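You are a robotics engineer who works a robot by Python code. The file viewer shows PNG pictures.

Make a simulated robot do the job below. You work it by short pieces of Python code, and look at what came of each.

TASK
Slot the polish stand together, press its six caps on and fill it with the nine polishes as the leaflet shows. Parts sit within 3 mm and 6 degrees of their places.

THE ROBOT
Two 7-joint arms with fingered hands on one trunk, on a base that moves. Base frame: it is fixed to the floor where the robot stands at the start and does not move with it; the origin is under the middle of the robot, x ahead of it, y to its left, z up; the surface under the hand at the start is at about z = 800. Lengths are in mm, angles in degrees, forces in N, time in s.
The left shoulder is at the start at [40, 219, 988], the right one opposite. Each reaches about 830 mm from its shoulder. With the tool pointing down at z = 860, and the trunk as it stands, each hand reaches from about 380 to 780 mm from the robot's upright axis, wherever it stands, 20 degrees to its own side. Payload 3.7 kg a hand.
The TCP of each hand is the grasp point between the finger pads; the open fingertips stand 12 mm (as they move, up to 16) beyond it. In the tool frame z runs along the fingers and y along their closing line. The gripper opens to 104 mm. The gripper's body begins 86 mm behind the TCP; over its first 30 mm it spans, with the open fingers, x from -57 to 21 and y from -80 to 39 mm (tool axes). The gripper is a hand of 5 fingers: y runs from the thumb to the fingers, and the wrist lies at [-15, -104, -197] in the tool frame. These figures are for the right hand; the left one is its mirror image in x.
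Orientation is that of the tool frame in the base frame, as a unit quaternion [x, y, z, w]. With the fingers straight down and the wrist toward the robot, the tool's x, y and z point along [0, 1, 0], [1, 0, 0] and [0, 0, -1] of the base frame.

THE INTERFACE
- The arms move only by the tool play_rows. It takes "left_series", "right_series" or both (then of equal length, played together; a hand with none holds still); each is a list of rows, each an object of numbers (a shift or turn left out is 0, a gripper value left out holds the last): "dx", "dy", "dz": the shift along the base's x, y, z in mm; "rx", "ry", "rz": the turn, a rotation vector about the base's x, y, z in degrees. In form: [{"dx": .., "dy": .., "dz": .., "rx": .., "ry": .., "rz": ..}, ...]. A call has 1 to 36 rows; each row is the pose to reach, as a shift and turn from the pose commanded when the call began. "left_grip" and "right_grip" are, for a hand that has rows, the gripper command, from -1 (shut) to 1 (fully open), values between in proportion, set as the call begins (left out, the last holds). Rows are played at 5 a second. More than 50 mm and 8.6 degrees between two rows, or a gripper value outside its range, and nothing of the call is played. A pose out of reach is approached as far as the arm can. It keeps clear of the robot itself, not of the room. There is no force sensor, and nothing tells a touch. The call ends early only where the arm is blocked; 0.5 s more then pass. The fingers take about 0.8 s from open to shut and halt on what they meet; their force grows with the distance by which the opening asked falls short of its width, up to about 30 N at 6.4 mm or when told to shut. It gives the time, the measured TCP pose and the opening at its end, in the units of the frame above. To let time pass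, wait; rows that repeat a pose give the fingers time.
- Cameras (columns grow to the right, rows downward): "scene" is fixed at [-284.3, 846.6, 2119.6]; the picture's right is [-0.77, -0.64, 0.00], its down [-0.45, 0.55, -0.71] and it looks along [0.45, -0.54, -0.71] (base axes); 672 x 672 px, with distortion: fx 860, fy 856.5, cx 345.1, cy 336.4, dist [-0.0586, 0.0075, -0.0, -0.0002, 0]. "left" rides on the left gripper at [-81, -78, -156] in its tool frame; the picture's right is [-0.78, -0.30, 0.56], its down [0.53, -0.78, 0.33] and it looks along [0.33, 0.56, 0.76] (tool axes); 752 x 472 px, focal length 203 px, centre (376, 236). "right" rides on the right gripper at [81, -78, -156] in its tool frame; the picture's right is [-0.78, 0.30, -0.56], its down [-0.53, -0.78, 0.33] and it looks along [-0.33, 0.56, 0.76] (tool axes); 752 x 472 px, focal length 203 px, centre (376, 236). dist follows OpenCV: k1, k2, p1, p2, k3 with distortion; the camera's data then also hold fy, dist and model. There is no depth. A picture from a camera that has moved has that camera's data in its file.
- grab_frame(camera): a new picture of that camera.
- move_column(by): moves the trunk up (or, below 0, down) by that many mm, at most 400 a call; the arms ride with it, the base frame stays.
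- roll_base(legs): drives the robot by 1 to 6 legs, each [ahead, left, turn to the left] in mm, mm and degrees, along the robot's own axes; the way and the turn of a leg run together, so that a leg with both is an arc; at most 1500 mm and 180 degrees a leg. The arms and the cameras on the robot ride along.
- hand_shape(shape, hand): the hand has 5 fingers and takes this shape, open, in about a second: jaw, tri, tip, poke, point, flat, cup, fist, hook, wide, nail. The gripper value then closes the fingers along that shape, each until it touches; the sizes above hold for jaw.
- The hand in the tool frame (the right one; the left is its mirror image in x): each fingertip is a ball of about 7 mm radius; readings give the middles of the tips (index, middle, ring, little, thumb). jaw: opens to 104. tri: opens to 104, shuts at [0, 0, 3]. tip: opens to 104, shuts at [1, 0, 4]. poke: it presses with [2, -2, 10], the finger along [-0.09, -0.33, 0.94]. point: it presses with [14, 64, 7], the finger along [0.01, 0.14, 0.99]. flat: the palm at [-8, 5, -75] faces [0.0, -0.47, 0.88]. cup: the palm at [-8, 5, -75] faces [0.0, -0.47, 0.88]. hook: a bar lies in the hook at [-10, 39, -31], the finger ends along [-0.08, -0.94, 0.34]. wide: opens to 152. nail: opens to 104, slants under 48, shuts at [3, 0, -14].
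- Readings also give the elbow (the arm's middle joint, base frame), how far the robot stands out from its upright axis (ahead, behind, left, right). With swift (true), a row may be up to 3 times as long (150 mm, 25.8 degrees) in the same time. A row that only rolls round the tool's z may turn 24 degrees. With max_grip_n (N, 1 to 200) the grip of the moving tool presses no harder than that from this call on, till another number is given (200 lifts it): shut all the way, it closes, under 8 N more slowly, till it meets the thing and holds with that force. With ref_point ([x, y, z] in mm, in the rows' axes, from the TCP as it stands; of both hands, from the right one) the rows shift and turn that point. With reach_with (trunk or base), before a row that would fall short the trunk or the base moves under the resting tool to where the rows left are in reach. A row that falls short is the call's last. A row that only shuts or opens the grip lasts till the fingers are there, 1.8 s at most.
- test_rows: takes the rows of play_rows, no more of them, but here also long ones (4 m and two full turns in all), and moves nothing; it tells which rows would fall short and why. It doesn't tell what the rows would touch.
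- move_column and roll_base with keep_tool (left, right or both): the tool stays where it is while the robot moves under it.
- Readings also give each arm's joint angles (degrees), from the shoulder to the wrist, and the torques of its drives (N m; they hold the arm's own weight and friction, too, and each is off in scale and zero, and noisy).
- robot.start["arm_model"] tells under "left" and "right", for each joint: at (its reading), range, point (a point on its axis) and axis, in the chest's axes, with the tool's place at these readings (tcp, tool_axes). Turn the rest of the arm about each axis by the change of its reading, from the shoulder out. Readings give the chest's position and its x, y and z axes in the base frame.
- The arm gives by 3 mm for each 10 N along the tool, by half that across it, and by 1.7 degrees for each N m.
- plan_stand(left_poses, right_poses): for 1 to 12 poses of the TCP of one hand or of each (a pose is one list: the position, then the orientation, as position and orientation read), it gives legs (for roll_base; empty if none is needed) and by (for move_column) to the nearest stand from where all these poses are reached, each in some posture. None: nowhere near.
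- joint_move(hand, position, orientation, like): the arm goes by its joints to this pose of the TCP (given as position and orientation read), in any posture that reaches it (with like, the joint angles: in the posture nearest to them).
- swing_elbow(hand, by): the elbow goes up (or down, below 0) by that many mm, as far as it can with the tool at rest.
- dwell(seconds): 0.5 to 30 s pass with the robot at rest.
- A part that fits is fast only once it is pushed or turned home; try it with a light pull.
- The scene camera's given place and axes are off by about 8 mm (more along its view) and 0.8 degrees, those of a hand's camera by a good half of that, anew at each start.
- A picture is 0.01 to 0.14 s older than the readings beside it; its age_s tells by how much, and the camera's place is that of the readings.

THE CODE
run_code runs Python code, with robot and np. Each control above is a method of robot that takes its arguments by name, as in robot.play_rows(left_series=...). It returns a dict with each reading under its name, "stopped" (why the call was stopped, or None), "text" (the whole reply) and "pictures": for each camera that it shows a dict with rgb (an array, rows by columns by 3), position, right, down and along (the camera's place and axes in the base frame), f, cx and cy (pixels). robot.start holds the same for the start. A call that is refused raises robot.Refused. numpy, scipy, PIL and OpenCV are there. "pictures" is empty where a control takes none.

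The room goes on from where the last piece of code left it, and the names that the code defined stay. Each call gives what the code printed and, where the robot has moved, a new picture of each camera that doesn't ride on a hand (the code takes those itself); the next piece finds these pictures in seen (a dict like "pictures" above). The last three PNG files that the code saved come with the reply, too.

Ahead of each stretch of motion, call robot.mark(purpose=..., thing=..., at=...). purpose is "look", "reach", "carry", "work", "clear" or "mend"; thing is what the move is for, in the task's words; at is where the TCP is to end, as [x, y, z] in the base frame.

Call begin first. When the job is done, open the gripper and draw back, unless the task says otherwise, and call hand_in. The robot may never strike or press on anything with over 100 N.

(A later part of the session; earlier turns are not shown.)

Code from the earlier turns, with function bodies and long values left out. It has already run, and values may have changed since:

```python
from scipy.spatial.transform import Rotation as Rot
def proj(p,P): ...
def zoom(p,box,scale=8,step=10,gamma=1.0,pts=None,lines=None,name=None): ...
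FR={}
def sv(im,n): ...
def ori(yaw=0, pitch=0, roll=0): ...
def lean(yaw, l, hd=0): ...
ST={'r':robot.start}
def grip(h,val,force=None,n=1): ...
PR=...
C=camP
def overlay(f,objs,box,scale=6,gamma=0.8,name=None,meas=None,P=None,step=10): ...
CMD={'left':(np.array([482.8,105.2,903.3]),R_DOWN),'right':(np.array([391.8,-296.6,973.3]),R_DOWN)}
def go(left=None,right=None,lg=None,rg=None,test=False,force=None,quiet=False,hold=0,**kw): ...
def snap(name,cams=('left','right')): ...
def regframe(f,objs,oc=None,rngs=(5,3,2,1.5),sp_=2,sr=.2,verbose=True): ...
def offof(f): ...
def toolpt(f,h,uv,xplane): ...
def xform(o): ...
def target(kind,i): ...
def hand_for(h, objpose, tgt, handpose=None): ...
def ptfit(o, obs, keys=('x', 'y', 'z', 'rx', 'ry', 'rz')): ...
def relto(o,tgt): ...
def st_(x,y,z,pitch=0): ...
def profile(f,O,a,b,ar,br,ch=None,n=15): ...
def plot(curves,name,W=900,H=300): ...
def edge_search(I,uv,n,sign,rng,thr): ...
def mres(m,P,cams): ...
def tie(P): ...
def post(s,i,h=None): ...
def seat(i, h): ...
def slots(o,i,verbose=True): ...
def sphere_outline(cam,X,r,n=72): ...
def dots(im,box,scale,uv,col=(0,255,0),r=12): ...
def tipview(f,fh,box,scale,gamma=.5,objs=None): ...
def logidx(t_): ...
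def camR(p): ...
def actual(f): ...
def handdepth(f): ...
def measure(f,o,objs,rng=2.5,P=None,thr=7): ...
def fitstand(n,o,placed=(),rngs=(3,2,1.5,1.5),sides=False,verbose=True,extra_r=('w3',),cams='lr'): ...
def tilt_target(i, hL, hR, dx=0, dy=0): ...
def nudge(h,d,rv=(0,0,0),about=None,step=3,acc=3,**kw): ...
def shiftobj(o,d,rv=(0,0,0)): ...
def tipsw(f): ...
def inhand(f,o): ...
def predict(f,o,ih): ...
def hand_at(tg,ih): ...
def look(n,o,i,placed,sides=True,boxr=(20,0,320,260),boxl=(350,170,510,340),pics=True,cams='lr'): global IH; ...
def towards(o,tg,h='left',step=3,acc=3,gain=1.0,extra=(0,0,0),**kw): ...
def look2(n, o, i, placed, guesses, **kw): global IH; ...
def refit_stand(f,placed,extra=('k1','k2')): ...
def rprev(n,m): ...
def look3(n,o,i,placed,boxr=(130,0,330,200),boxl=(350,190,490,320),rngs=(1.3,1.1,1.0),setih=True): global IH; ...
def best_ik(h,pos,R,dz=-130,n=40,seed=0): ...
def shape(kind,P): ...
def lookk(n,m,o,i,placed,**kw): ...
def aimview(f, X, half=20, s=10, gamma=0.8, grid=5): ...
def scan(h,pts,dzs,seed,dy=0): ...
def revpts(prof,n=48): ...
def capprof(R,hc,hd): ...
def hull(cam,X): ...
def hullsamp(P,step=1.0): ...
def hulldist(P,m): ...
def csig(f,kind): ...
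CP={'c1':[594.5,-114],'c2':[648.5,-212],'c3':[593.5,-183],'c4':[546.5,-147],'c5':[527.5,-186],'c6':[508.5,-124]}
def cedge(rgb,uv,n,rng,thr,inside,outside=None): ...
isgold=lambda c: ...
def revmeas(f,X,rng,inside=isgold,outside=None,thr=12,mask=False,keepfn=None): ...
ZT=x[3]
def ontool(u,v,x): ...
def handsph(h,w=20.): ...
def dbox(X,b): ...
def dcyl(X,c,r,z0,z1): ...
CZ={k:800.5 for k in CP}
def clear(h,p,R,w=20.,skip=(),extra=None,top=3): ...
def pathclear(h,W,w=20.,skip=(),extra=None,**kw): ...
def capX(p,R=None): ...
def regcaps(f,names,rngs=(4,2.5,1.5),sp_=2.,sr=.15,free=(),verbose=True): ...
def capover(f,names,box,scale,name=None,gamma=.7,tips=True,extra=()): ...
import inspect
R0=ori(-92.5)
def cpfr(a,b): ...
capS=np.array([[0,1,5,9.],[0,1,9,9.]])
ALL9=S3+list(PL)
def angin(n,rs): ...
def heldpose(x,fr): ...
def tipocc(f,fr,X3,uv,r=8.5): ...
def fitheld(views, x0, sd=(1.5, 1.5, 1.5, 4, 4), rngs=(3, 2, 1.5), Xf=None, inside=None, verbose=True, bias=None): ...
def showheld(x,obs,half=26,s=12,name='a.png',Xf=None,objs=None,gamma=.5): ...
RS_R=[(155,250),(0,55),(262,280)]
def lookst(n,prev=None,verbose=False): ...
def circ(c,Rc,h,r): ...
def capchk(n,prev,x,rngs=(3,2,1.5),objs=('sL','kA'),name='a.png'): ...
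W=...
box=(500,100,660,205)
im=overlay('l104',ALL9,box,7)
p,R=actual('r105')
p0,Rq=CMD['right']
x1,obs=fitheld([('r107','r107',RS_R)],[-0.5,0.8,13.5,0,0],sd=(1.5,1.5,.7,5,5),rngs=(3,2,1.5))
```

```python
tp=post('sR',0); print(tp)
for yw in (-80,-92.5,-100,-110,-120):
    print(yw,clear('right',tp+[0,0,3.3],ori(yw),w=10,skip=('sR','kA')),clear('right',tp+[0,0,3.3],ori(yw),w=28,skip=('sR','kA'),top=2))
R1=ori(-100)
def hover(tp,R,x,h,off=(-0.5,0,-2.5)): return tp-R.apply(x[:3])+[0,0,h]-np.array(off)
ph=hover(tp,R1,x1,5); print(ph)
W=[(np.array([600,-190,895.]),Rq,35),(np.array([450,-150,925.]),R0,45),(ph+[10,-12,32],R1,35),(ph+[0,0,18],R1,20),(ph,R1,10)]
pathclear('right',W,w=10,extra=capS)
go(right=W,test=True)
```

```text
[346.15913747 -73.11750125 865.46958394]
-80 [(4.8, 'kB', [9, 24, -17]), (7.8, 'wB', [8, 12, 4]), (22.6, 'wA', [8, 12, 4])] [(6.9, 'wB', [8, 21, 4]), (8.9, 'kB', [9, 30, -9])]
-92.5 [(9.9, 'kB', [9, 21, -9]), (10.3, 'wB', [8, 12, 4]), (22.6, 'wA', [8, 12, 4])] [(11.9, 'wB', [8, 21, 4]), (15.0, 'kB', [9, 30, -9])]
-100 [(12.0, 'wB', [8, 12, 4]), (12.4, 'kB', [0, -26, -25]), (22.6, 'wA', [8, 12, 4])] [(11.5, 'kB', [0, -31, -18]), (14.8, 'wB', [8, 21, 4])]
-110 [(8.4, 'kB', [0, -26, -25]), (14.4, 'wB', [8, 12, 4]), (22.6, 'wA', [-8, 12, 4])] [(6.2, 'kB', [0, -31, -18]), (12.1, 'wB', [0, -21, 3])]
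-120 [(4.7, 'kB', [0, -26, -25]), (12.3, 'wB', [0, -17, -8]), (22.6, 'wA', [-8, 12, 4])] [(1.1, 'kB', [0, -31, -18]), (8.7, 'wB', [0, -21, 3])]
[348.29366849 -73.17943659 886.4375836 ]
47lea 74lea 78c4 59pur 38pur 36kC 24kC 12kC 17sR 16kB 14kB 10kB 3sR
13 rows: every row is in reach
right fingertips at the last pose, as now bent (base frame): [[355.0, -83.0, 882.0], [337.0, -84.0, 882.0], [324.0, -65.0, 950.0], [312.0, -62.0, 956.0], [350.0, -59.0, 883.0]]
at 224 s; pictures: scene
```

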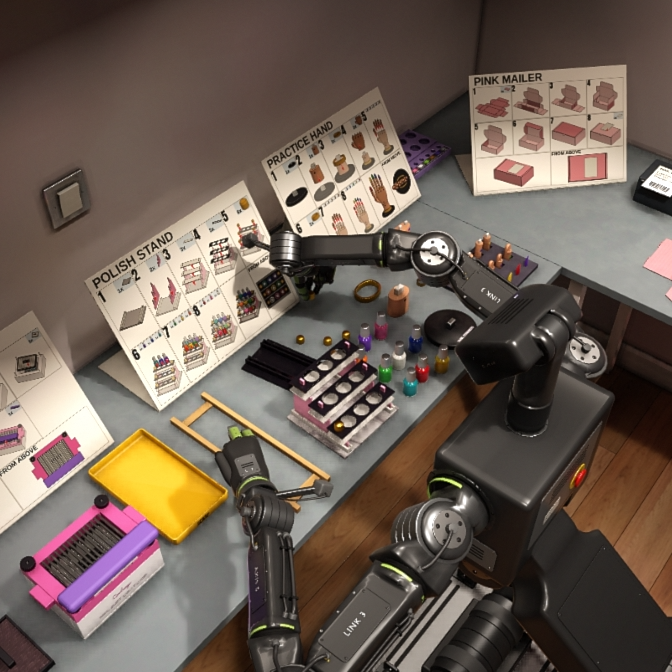

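```python
W=[(np.array([600,-190,895.]),Rq,35),(np.array([440,-165,932.]),R0,45),(ph+[6,-14,34],R1,35),(ph+[0,0,18],R1,20),(ph,R1,10)]
pathclear('right',W,w=10,extra=capS)
go(right=W)
def lookst(n,prevr=None,verbose=False):
    snap(n)
    for i in range(6): PR['fr.r%s.%d'%(n,i)]=0.; PR['fr.l%s.%d'%(n,i)]=0.
    if prevr: cpfr('r'+n,'r'+prevr)
    regframe('r'+n,ALL9,rngs=(4,3,2,1.5),verbose=verbose); regframe('l'+n,ALL9,rngs=(4,3,2,1.5,1.5),verbose=verbose)
    print('fr r',[round(PR['fr.r%s.%d'%(n,i)],2) for i in range(6)],'l',[round(PR['fr.l%s.%d'%(n,i)],2) for i in range(6)],'off',offof('r'+n)[0].round(2))
lookst('108',None,True)
x2,obs=fitheld([('r107','r107',RS_R),('r108','r108',RS_R),('l108','r108',None)],x1,sd=(1.5,1.5,1,4,4),rngs=(3,2,1.5))
if len(obs)<3: obs=obs+[('l108','r108',np.zeros((0,2)))]
showheld(x2,obs[1:],half=40,s=8,objs=['sR','kA'])
for x in (x1,x2):
    c,Rc=heldpose(x,'r108'); print('cap base - tip top',(c-tp).round(2),'axis',Rc.apply([0,0,1]).round(3))
```

```text
46lea 71lea 80c4 66pur 41pur 41pur 47kC 30kC 25kC 21kB 19kB 14kB 10kB 3sR
right t 227.7 p [348.6 -75.3 887.5] -cmd [ 0.3 -2.1  1.1] [0.24 0.09 0.36] w 10.0 q [131.0, 5.4, -118.0, 104.9, -52.0, 99.5, -0.9] tq [12.16, 2.4, 4.22, -3.7, 0.09, 0.72, 0.02] el [287.1, -231.6, 1208.9]
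r108 sR:44/55(0.70) sL:7/28(0.56) wB:1/1(0.46) kA:241/303(0.26) kB:565/643(0.36) kC:855/912(0.18)
l108 B:398/538(0.20) sR:70/116(0.58) sL:94/162(0.34) wA:176/207(0.28) wB:92/170(0.20) wC:110/188(0.16) kA:350/527(0.22) kB:259/372(0.10) kC:243/304(0.35)
fr r [-1.2, 1.61, -0.56, -0.13, -0.29, 0.16] l [0.66, -1.47, -1.98, -0.08, -0.02, 0.08] off [-0.93 -1.83 -0.32]
[('r107', 12), ('r108', 12), ('l108', 59)] res 0.23 x [-1.8  -0.29 13.18  4.54  1.22] sd [0.2  0.39 0.18 1.61 1.06]
cap base - tip top [-0.37 -1.83  7.18] axis [-0.014  0.013  1.   ]
cap base - tip top [-0.46 -1.29  7.46] axis [-0.039 -0.076  0.996]
at 228 s; pictures: scene, a.png
```

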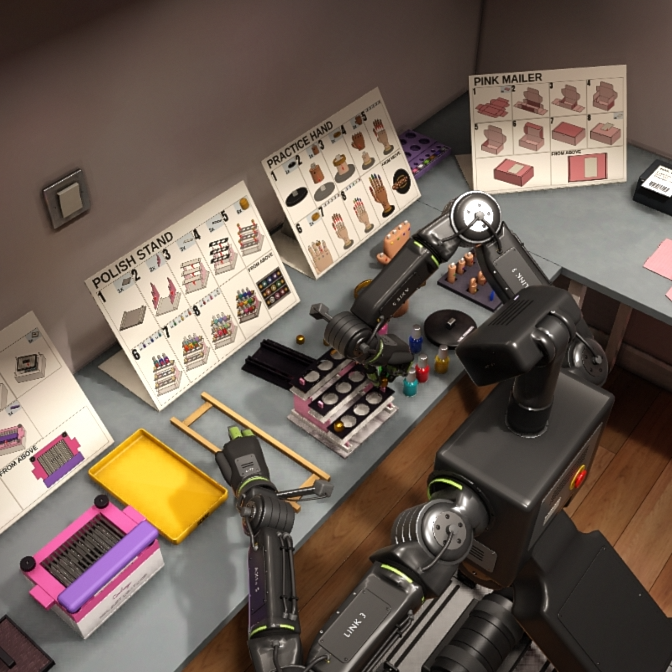

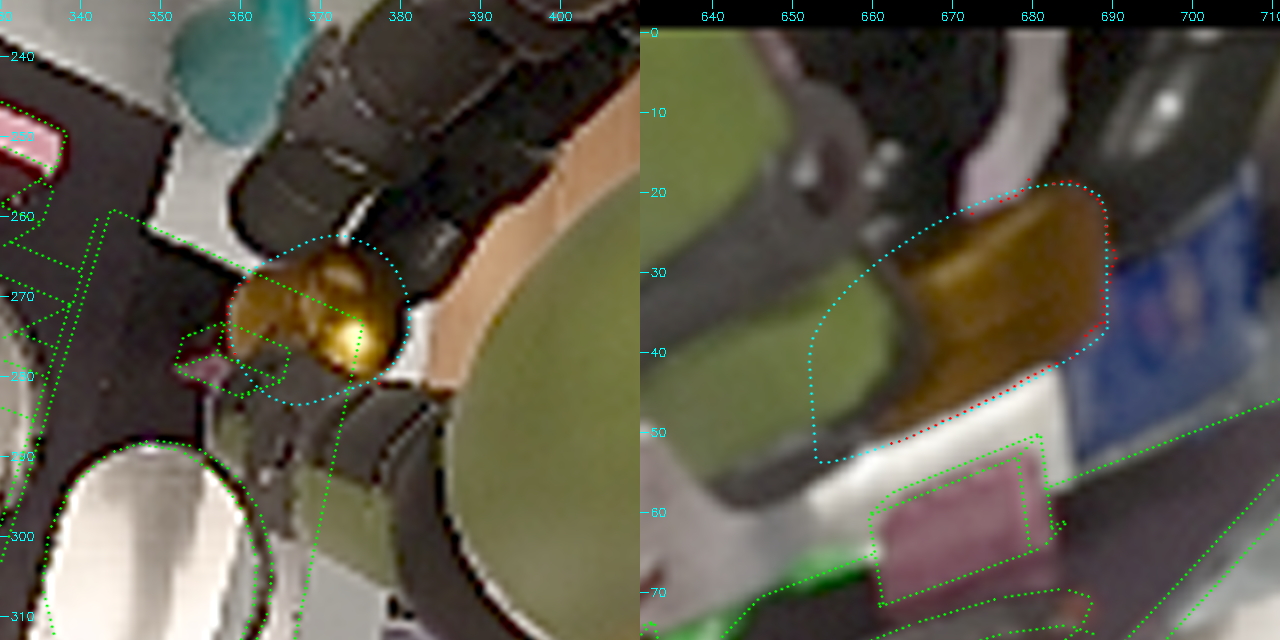

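```python
xh=(x1+x2)/2
nudge('right',(0.1,1.4,-6.0))
def capchk(n,prev,x,rngs=(3,2,1.5),objs=('sL','kA'),name='a.png',half=34):
    lookst(n,prev)
    x2,obs=fitheld([('r'+n,'r'+n,RS_R),('l'+n,'r'+n,None)],x,sd=(1.5,1.5,1.2,4,4),rngs=rngs)
    fs=[o[0] for o in obs]; obs=obs+[(f,'r'+n,np.zeros((0,2))) for f in ('r'+n,'l'+n) if f not in fs]
    showheld(x2,obs,half=half,s=9,objs=list(objs),name=name)
    for xx in (x,x2):
        c,Rc=heldpose(xx,'r'+n); print('cap base - tip top',(c-tp).round(2),'axis',Rc.apply([0,0,1]).round(3))
    print([ST['r']['right_fingertips'][i] for i in(0,1,4)])
    return x2
x2=capchk('109','108',xh,objs=('sR','kA'))
```

```text
right t 228.6 p [346.5 -71.  881.3] -cmd [-1.9  0.8  0.9] [ 0.23 -0.02  0.36] w 9.9 q [130.3, 4.7, -118.1, 104.8, -52.2, 98.9, -0.3] tq [11.19, 1.54, 3.79, -3.42, 0.13, 0.7, 0.11] el [286.0, -226.9, 1206.1]
fr r [-0.5, 0.9, -0.06, -0.04, -0.37, 0.25] l [0.78, -1.53, -1.89, -0.07, -0.02, 0.08] off [-0.95 -0.46  0.14]
[('r109', 13), ('l109', 58)] res 0.3 x [-1.93  0.04 13.24  0.51  2.46] sd [0.21 0.42 0.2  1.81 1.14]
cap base - tip top [-0.3   1.23  1.78] axis [-0.028 -0.033  0.999]
cap base - tip top [-0.54  1.2   1.86] axis [-0.05  -0.004  0.999]
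[[8.5, 8.4, 3.7], [-8.9, 11.3, 4.9], [-0.1, -14.5, 2.5]]
at 229 s; pictures: scene, a.png
```

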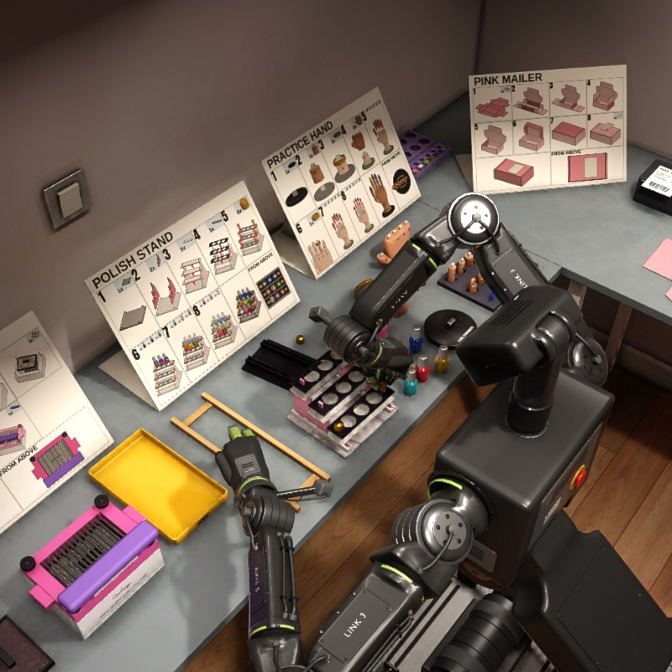

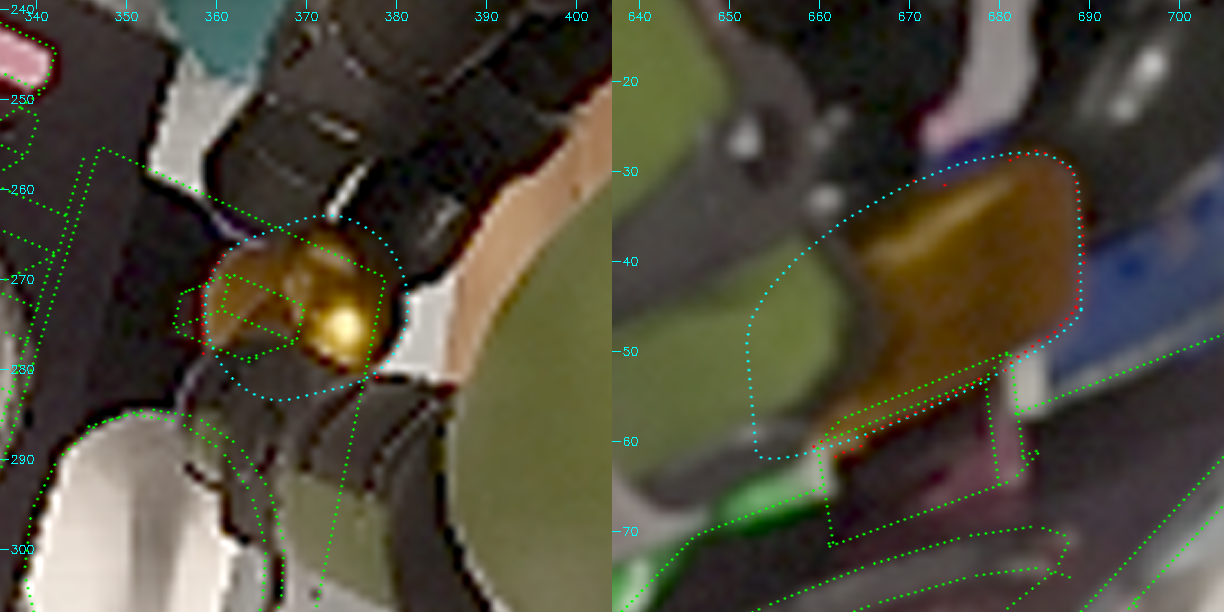

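```python
robot.mark(purpose='work',thing='gold cap 2',at=[347,-73,868])
xh=(xh+x2)/2
p0,Rq=CMD['right']
go(right=[(p0+[0.1,-0.6,-1.2],Rq,1.5),(p0+[0.1,-0.6,-7],Rq,2)],acc=2)
x2=capchk('110','109',xh,objs=('sR','kA'))
```

```text
right t 229.9 p [348.  -73.3 877.7] -cmd [-0.5 -0.9  4.3] [ 0.21 -0.25  0.24] w 9.7 q [129.8, 4.7, -118.4, 104.9, -52.7, 98.5, 0.0] tq [8.18, 1.45, 2.61, -2.67, 0.29, -0.35, -0.04] el [291.3, -228.7, 1204.0]
fr r [-1.18, 1.01, -1.14, 0.02, -0.39, 0.19] l [0.86, -1.22, -0.84, -0.15, 0.11, 0.03] off [-0.94  0.04  3.53]
[('r110', 13), ('l110', 60)] res 0.29 x [-2.01  0.41 11.74 -3.51  0.19] sd [0.25 0.45 0.18 2.12 1.33]
cap base - tip top [-0.29  1.1  -1.79] axis [-0.041 -0.018  0.999]
cap base - tip top [-0.55  0.73 -0.26] axis [-0.001  0.059  0.998]
[[9.4, 7.3, 3.5], [-9.1, 10.8, 3.2], [-0.1, -14.5, 2.5]]
at 230 s; pictures: scene, a.png
```

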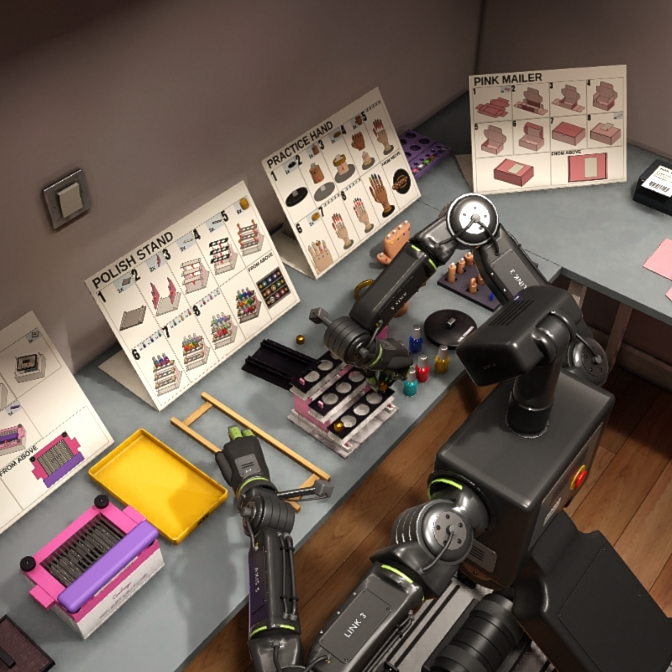

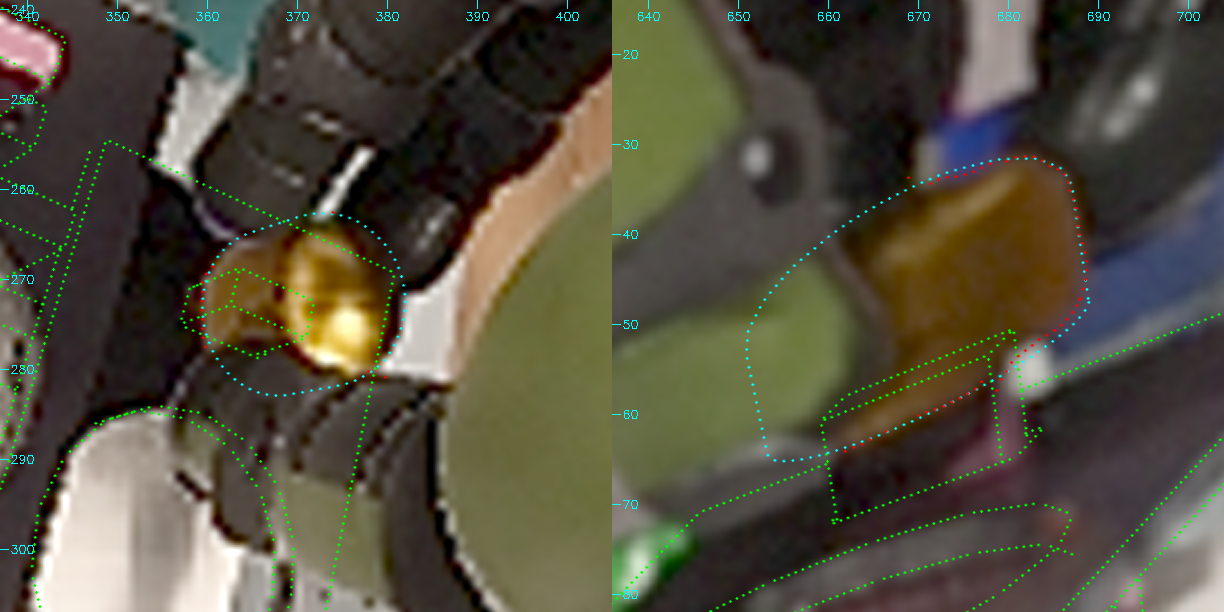

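```python
p0,Rq=CMD['right']
go(right=[(p0+[0,-0.2,3.2],Rq,2),(p0+[-0.1,-1.3,3.2],Rq,1),(p0+[-0.1,-1.3,1.0],Rq,1.2)],acc=2,rnd=0)
xh=x2.copy(); xh[3:]=0
x2=capchk('111','110',xh,objs=('sR','kA'))
```

```text
right t 231.1 p [347.  -75.  878.8] -cmd [-1.4 -1.3  4.4] [ 0.22 -0.13  0.24] w 10.2 q [129.8, 4.8, -118.3, 105.0, -52.8, 98.6, 0.0] tq [9.03, 1.69, 2.86, -2.31, 0.25, -0.06, 0.03] el [290.7, -222.7, 1198.6]
fr r [-0.12, 2.36, 1.06, -0.27, -0.28, 0.27] l [1.07, -1.03, -0.86, -0.15, 0.16, 0.02] off [-0.93  1.59  3.04]
[('r111', 13), ('l111', 53)] res 0.33 x [-1.92  0.64 12.11 -1.6  -2.68] sd [0.21 0.38 0.18 1.79 1.52]
cap base - tip top [-0.67  0.94  0.25] axis [-0.006  0.002  1.   ]
cap base - tip top [-0.62  0.69 -0.11] axis [0.045 0.021 0.999]
[[10.0, 9.5, 3.7], [-9.1, 10.8, 3.2], [0.6, -15.2, 3.0]]
at 231 s; pictures: scene, a.png
```

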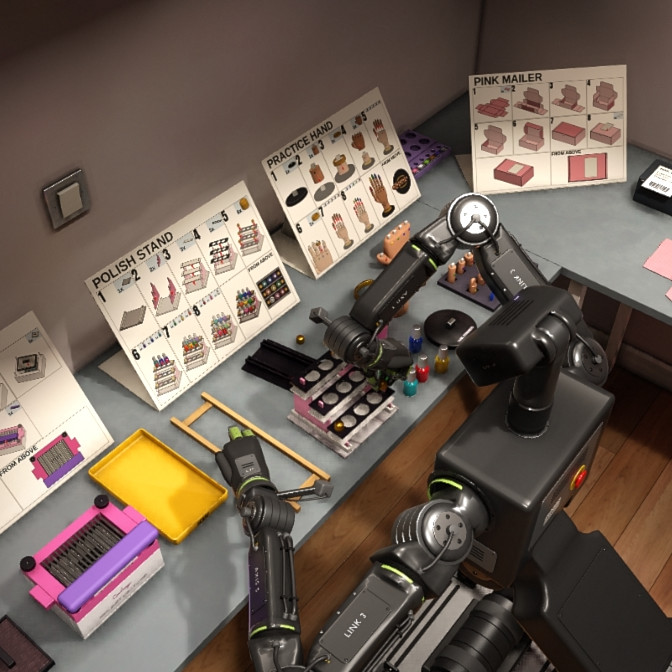

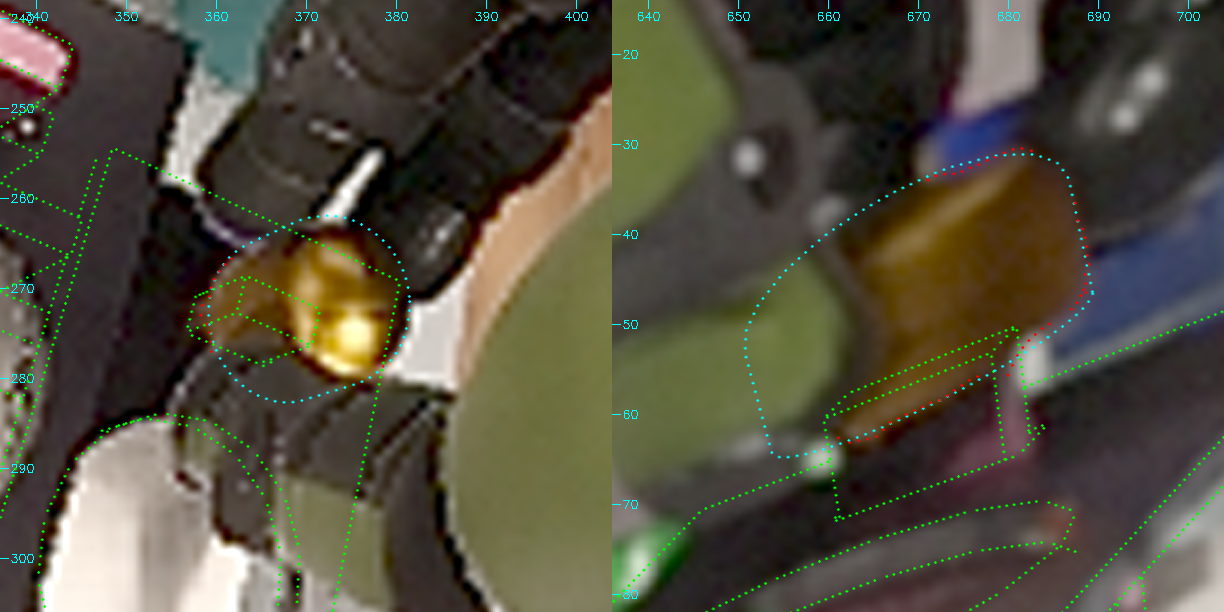

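```python
box=(290,215,400,325)
sv(np.hstack([overlay('r108',ALL9,box,7,.5),zoom(FR['r108'],box,7,gamma=.5)]),'a.png')
sv(overlay('r108',ALL9,(100,100,420,472),3,.6),'b.png')
box=(570,15,740,115)
sv(overlay('l108',ALL9,box,8,.6),'c.png')
```

```text
at 231 s; pictures: a.png, b.png, c.png
```

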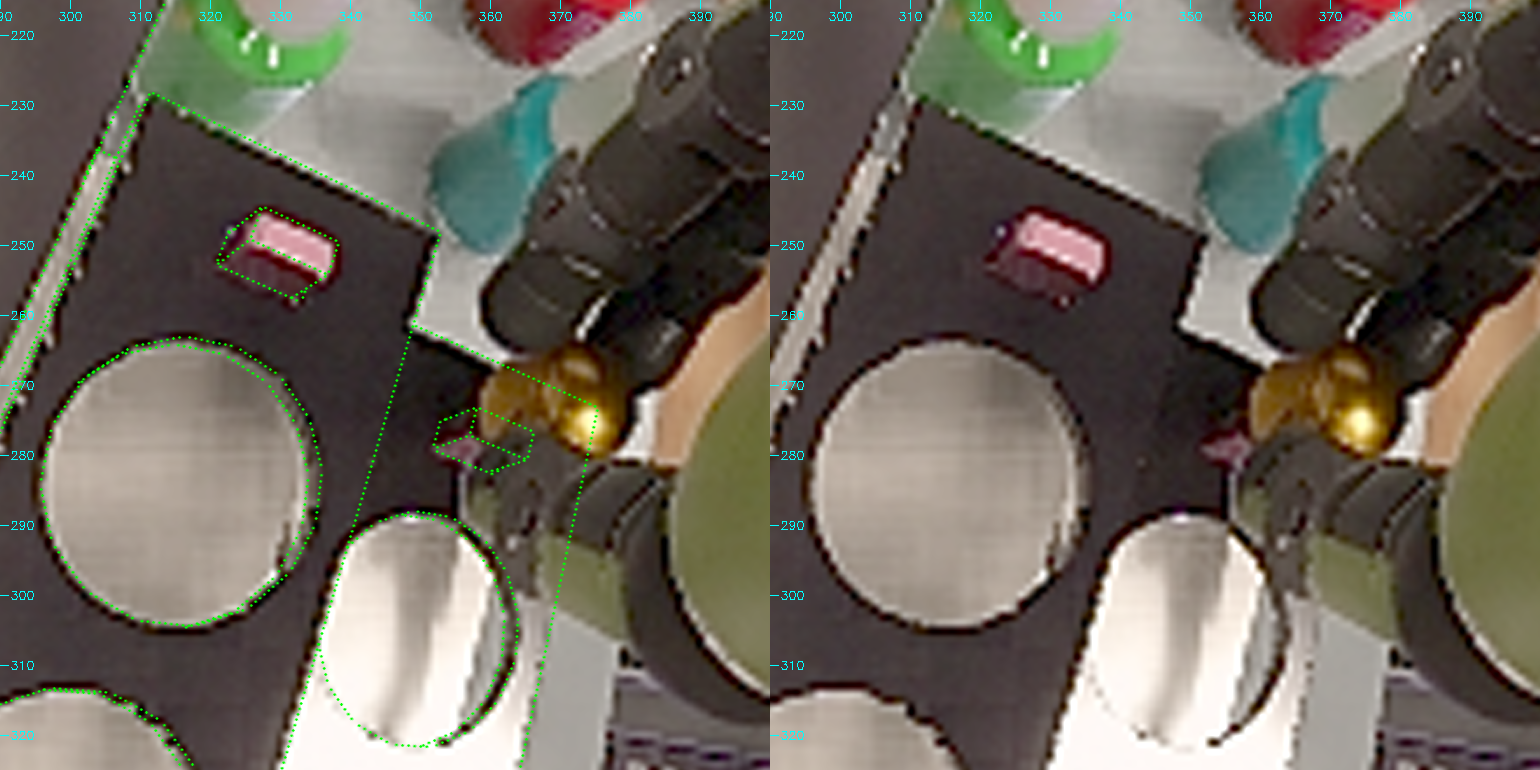

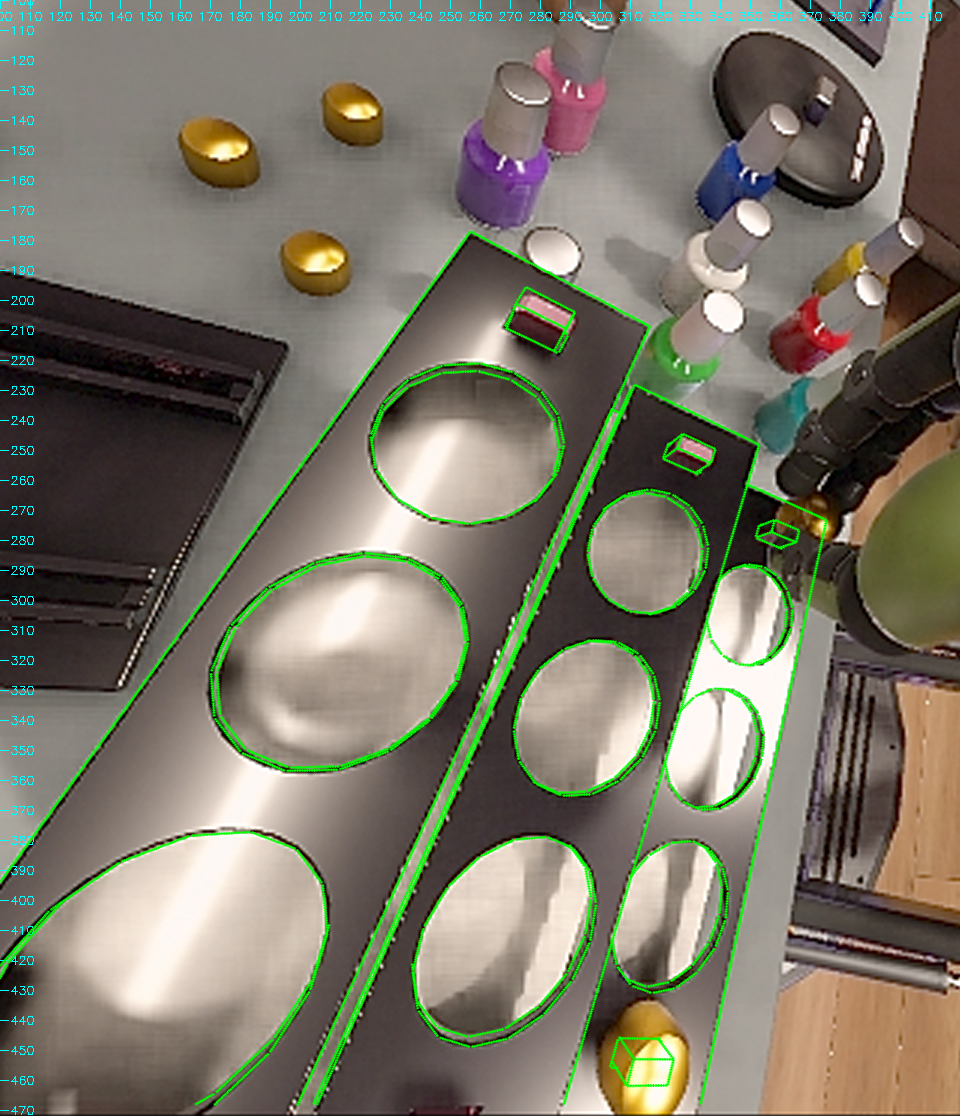

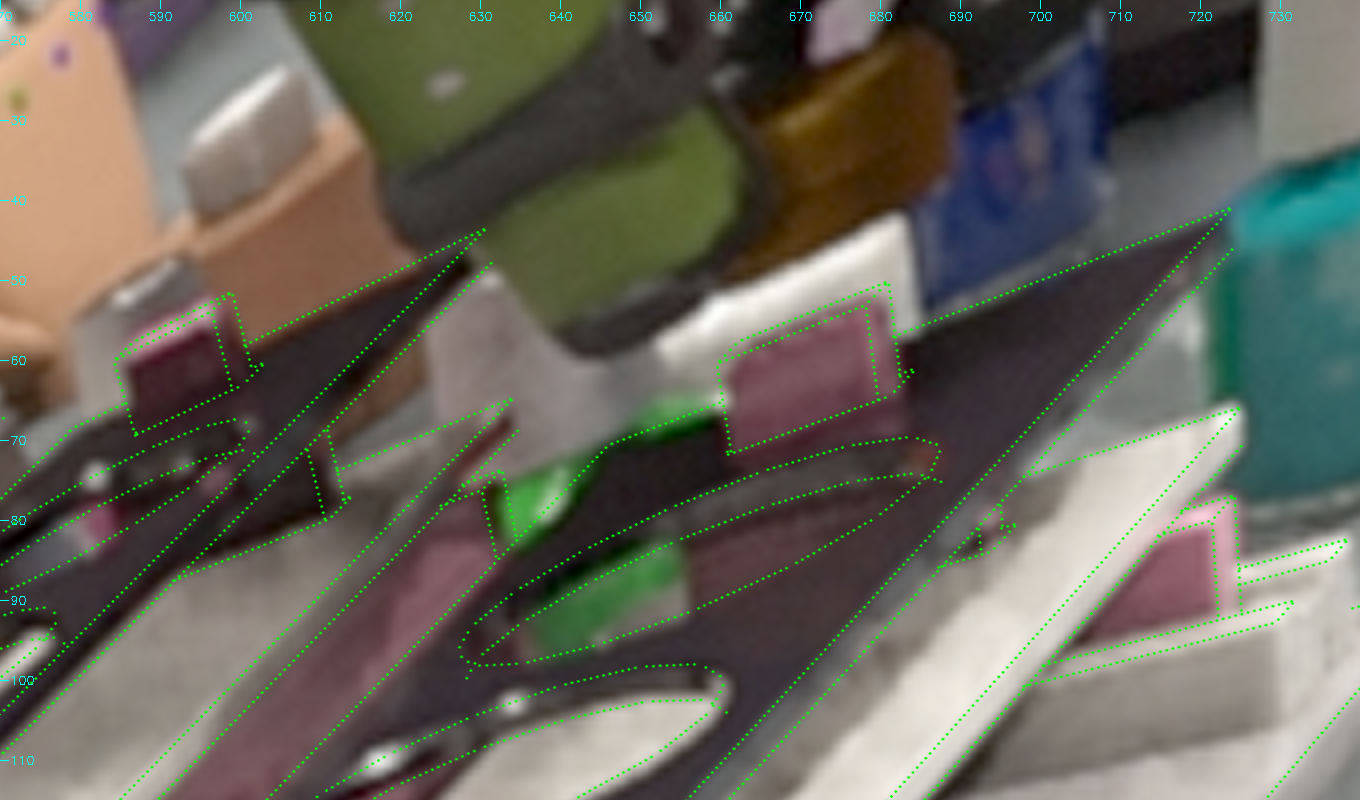

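```python
robot.mark(purpose='mend',thing='gold cap 2',at=[347,-73,874])
xh=x2.copy(); xh[3:]=0
cc=CMD['right'][0]+CMD['right'][1].apply(xh[:3])
nudge('right',(0,-0.4,0.8),rv=(0,0,14),about=cc)
x2=capchk('112','111',xh,objs=('sR','kA'))
```

```text
right t 236.6 p [346.9 -73.8 877.4] -cmd [-1.4 -0.2  2.2] [-0.1  -0.35 -0.33] w 10.8 q [130.4, 5.8, -116.1, 110.4, -59.8, 97.8, -7.0] tq [9.55, 0.82, 3.35, -2.24, 0.32, 0.11, 0.07] el [286.0, -233.9, 1204.9]
fr r [-0.43, 3.59, -0.93, -0.15, -0.37, 0.29] l [0.82, -1.19, -1.06, -0.1, 0.11, 0.08] off [-1.14  2.37  1.27]
[('r112', 7), ('l112', 47)] res 0.3 x [-1.96  6.07 13.03 -0.4  -3.29] sd [0.21 0.75 0.25 2.29 1.18]
cap base - tip top [-0.75  1.06 -1.09] axis [-0.013  0.004  1.   ]
cap base - tip top [-0.4  -4.36 -1.98] axis [0.043 0.015 0.999]
[[9.2, 7.8, 4.4], [-9.1, 10.8, 3.2], [-0.1, -15.3, 2.9]]
at 237 s; pictures: scene, a.png
```

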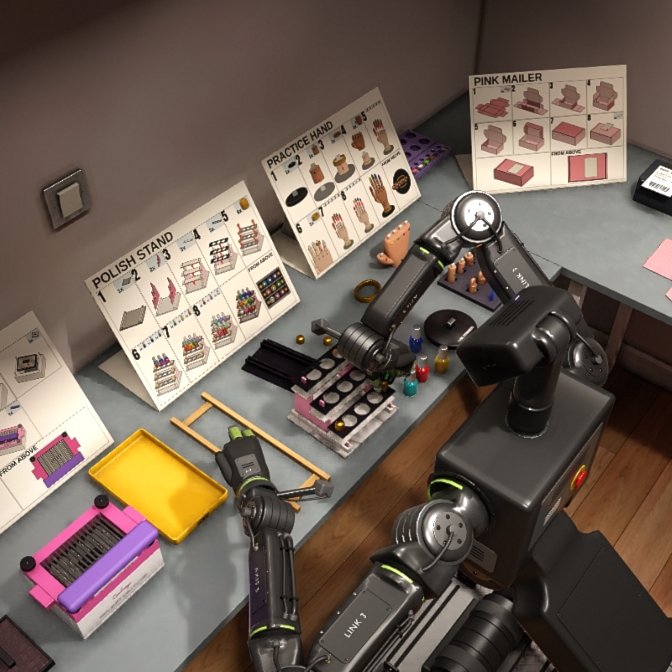

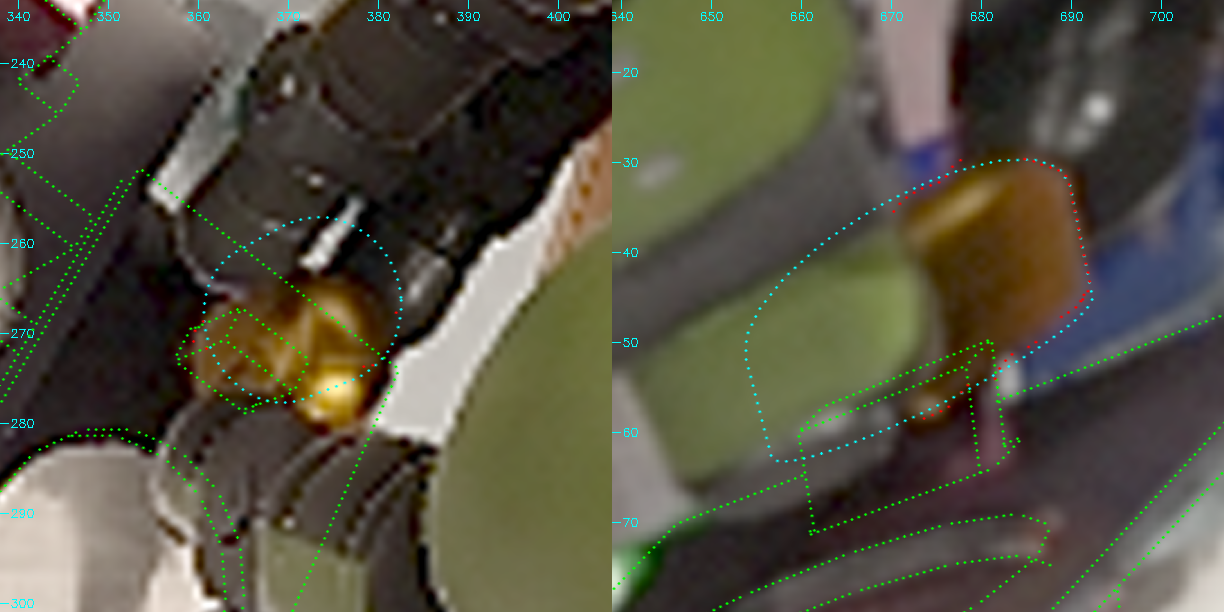

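```python
box=(645,22,705,78)
ims=[zoom(FR['l%d'%n],box,8,gamma=.45) for n in (108,109,110,111,112,112)]
ims[-1]=overlay('l112',['sR','kA'],box,8,.45)
sv(np.vstack([np.hstack(ims[:3]),np.hstack(ims[3:])]),'a.png')
box=(300,225,400,325)
sv(np.hstack([overlay('r111',ALL9,box,7,.5),overlay('r112',ALL9,box,7,.5)]),'b.png')
p,R=actual('r112'); print(p, clear('right',p,R,10,skip=('sR','kA')))
```

```text
[347.11782355 -71.23050332 876.50811461] [(5.5, 'kB', [9, 21, -9]), (9.9, 'wB', [8, 12, 4]), (30.3, 'wA', [-8, 12, 4])]
at 237 s; pictures: a.png, b.png
```

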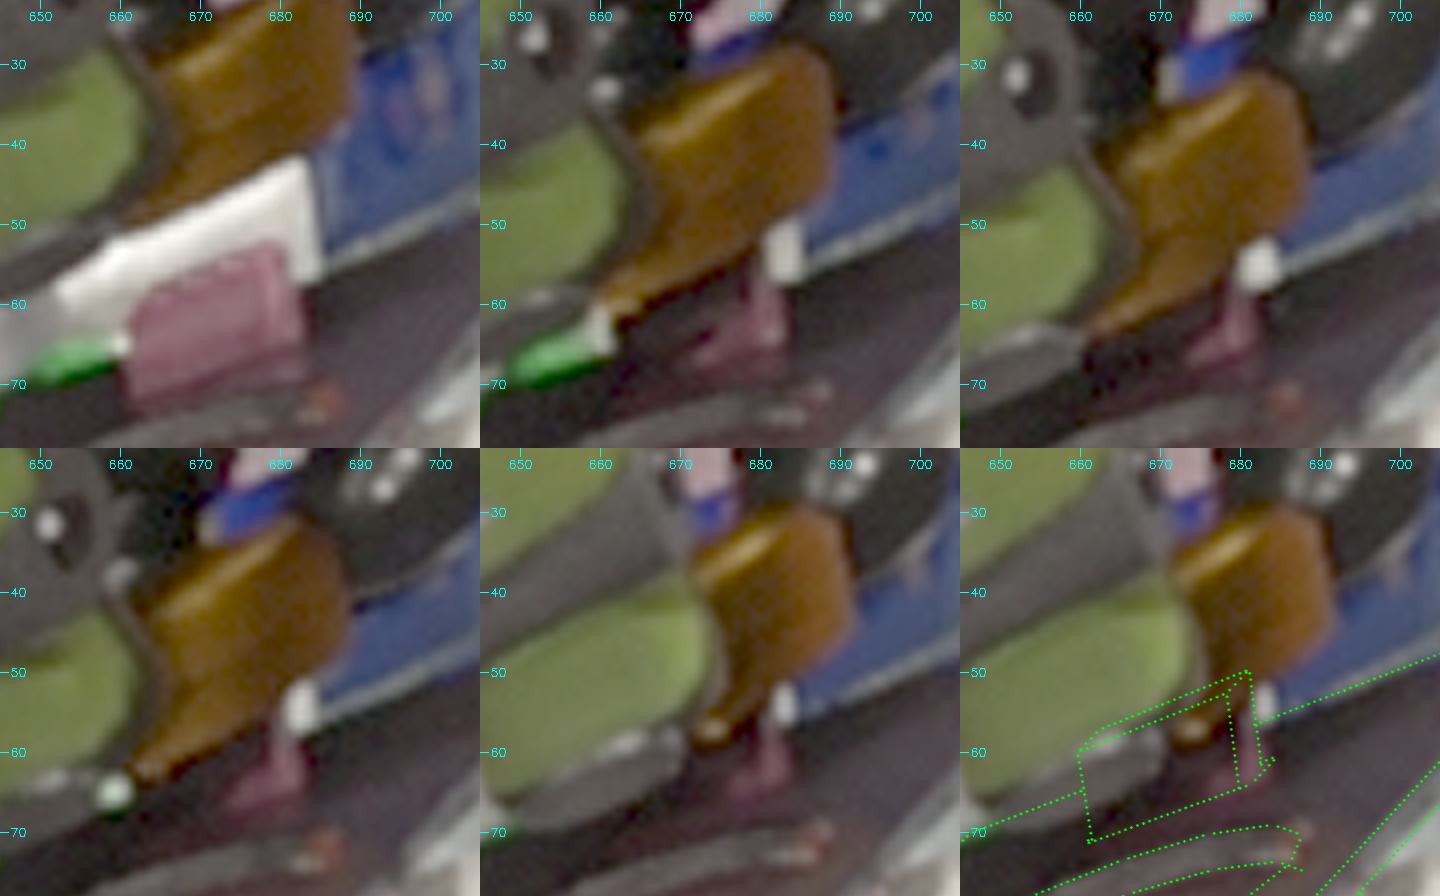

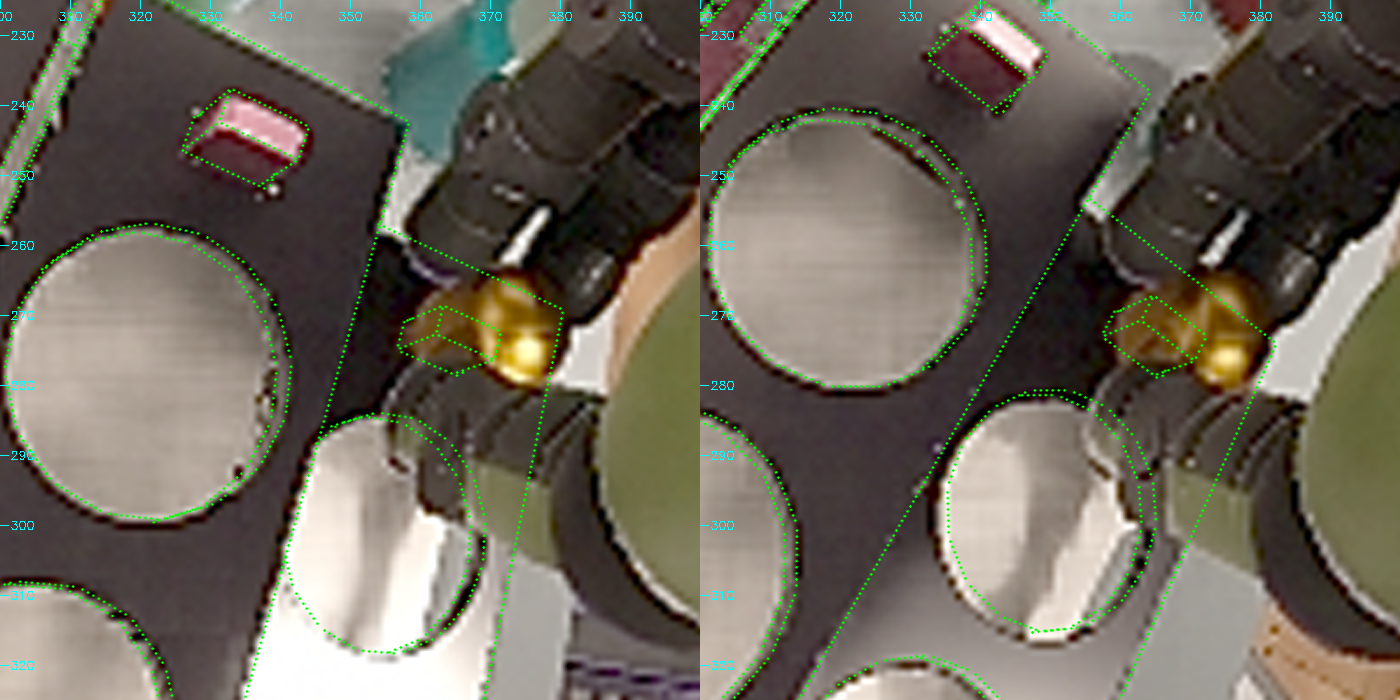

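```python
c=C('l112'); print(c['position'],c['along'],c['right'],c['down'])
for X in [(340,-20,940),(340,40,940),(340,40,970),(350,60,1000),(350,100,960),(350,100,1000),(350,130,1000),(380,120,1020),(380,150,1040),(350,150,1020),(400,100,1020)]:
    X=np.array(X,float); d=c['position']-X; L=np.linalg.norm(d)
    print(X,proj(c,X[None])[0].round(0),'dist',L.round(0),'el',np.degrees(np.arcsin(d[2]/L)).round(0),'az',np.degrees(np.arctan2(d[1],d[0])).round(0))
print({k:round(v,2) for k,v in PR.items() if '.' not in k})
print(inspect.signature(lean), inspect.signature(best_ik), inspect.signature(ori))
```

```text
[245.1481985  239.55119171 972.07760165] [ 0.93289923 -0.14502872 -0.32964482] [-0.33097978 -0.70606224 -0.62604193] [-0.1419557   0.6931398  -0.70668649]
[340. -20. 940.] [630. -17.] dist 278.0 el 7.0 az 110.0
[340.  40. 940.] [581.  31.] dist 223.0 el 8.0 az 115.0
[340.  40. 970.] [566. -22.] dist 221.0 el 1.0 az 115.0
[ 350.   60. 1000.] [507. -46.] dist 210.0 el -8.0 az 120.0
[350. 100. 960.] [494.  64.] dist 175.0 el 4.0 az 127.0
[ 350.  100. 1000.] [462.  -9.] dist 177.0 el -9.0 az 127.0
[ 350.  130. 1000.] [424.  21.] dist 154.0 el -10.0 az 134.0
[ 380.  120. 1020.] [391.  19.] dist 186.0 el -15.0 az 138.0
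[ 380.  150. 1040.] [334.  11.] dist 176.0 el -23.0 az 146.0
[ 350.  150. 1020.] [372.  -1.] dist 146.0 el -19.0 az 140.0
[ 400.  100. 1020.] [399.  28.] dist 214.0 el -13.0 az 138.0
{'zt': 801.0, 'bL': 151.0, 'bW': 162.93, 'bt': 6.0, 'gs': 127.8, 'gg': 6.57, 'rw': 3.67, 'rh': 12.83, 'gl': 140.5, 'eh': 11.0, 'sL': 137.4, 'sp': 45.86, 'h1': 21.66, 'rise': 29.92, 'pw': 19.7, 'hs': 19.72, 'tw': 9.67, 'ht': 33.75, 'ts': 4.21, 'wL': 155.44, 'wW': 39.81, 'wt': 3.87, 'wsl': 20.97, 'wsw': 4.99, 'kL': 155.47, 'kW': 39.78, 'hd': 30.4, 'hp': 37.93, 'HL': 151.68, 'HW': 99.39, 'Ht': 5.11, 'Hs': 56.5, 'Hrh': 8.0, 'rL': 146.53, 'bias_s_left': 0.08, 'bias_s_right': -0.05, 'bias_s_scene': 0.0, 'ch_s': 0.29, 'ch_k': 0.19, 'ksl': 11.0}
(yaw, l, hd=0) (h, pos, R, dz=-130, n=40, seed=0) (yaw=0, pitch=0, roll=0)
at 237 s; pictures: none, as the robot has not moved
```

```python
def tiltto(R,az,ang):
    # fingers swing toward azimuth az by ang degrees
    ax=np.array([np.sin(np.radians(az)),-np.cos(np.radians(az)),0.])
    return Rot.from_rotvec(np.radians(ang)*ax)*R
p0,Rq=CMD['right']
for X,az,an,yw in [((368,85,985),128,35,-86),((385,115,1005),138,30,-86),((385,115,1005),138,30,-70),((368,85,985),128,35,-70)]:
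    RL=tiltto(ori(yw),az,an); X=np.array(X,float)
    cb=X+RL.apply([-2,0,12]); d=c['position']-cb; L=np.linalg.norm(d)
    print(X,RL.apply([0,0,1]).round(2),'px',proj(c,cb[None])[0].round(0),'dist',L.round(0),'cos',(d@RL.apply([0,0,1])/L).round(2))
    W=[(p0+[0,0,20],Rq,10),(np.array([345,-40,935.]),Rq,30),(X,RL,35)]
    pathclear('right',W,w=10,extra=capS); go(right=W,test=True)
```

```text
[368.  85. 985.] [-0.35  0.45 -0.82] px [477.  43.] dist 190.0 cos 0.59
2sR 8kB 17kB 34kB 45kB 51kB 59kB 62kC 65kC 68kC 70kC
11 rows: every row is in reach
right fingertips at the last pose, as now bent (base frame): [[374.0, 80.0, 975.0], [358.0, 75.0, 980.0], [367.0, 55.0, 1048.0], [358.0, 52.0, 1058.0], [367.0, 99.0, 989.0]]
[ 385.  115. 1005.] [-0.37  0.33 -0.87] px [416.  56.] dist 182.0 cos 0.61
1sR 7kB 14kB 30kB 43kB 53kB 60kC 65kC 72kC 82kC 87kC
11 rows: right hand would fall short: row 11 (row 11: the arm would meet the robot's body; short by 11.0 mm and 2.0 degrees; the last pose is in reach with the trunk moved by 50.0 mm; with reach_with the robot looks for a place from which the rows are in reach)
right fingertips at the last pose, as now bent (base frame): [[391.0, 109.0, 995.0], [375.0, 104.0, 1001.0], [385.0, 93.0, 1071.0], [377.0, 91.0, 1081.0], [383.0, 129.0, 1007.0]]
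[ 385.  115. 1005.] [-0.37  0.33 -0.87] px [416.  56.] dist 182.0 cos 0.61
2sR 8kB 16kB 33kB 45kB 55kB 59kC 64kC 71kC 81kC 86kC
11 rows: every row is in reach
right fingertips at the last pose, as now bent (base frame): [[393.0, 112.0, 996.0], [378.0, 102.0, 999.0], [385.0, 86.0, 1069.0], [376.0, 82.0, 1077.0], [380.0, 128.0, 1009.0]]
[368.  85. 985.] [-0.35  0.45 -0.82] px [477.  43.] dist 190.0 cos 0.59
1sR 7kB 15kB 32kB 43kB 49kB 55kB 60kC 62kC 64kC 66kC 67kC
12 rows: every row is in reach
right fingertips at the last pose, as now bent (base frame): [[376.0, 83.0, 975.0], [361.0, 73.0, 978.0], [367.0, 49.0, 1044.0], [358.0, 43.0, 1053.0], [363.0, 98.0, 990.0]]
at 237 s; pictures: scene
```

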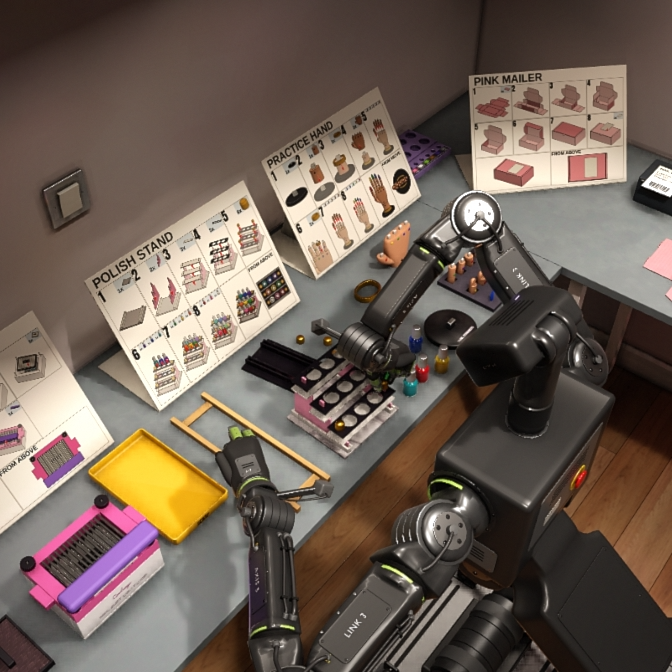

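```python
robot.mark(purpose='look',thing='gold cap 2',at=[368,85,985])
RL=tiltto(ori(-86),128,35)
W=[(p0+[0,0,20],Rq,8),(np.array([345,-40,935.]),Rq,30),(np.array([368,85,985.]),RL,35)]
go(right=W)
snap('113')
for i in range(6): PR['fr.r113.%d'%i]=0.; PR['fr.l113.%d'%i]=PR['fr.l112.%d'%i]
cb,Rc=heldpose(np.array([-1.9,0.6,12.1,0,0]),'r113'); uv=proj(C('l113'),cb[None])[0].round(); print(uv)
box=(uv[0]-30,max(0,uv[1]-30),uv[0]+30,uv[1]+30)
sv(np.hstack([zoom(FR['l113'],box,12,gamma=.8),zoom(FR['l113'],box,12,gamma=.4)]),'a.png')
```

```text
right t 240.0 p [367.8  83.9 983. ] -cmd [-0.2 -1.1 -2. ] [-0.    0.2   0.26] w 10.6 q [121.3, -2.4, -97.3, 68.8, -44.1, 108.7, -27.5] tq [13.14, 3.17, 4.79, -3.56, 0.24, 0.26, 0.06] el [311.7, -189.5, 1168.4]
[482.  44.]
at 240 s; pictures: scene, a.png
```

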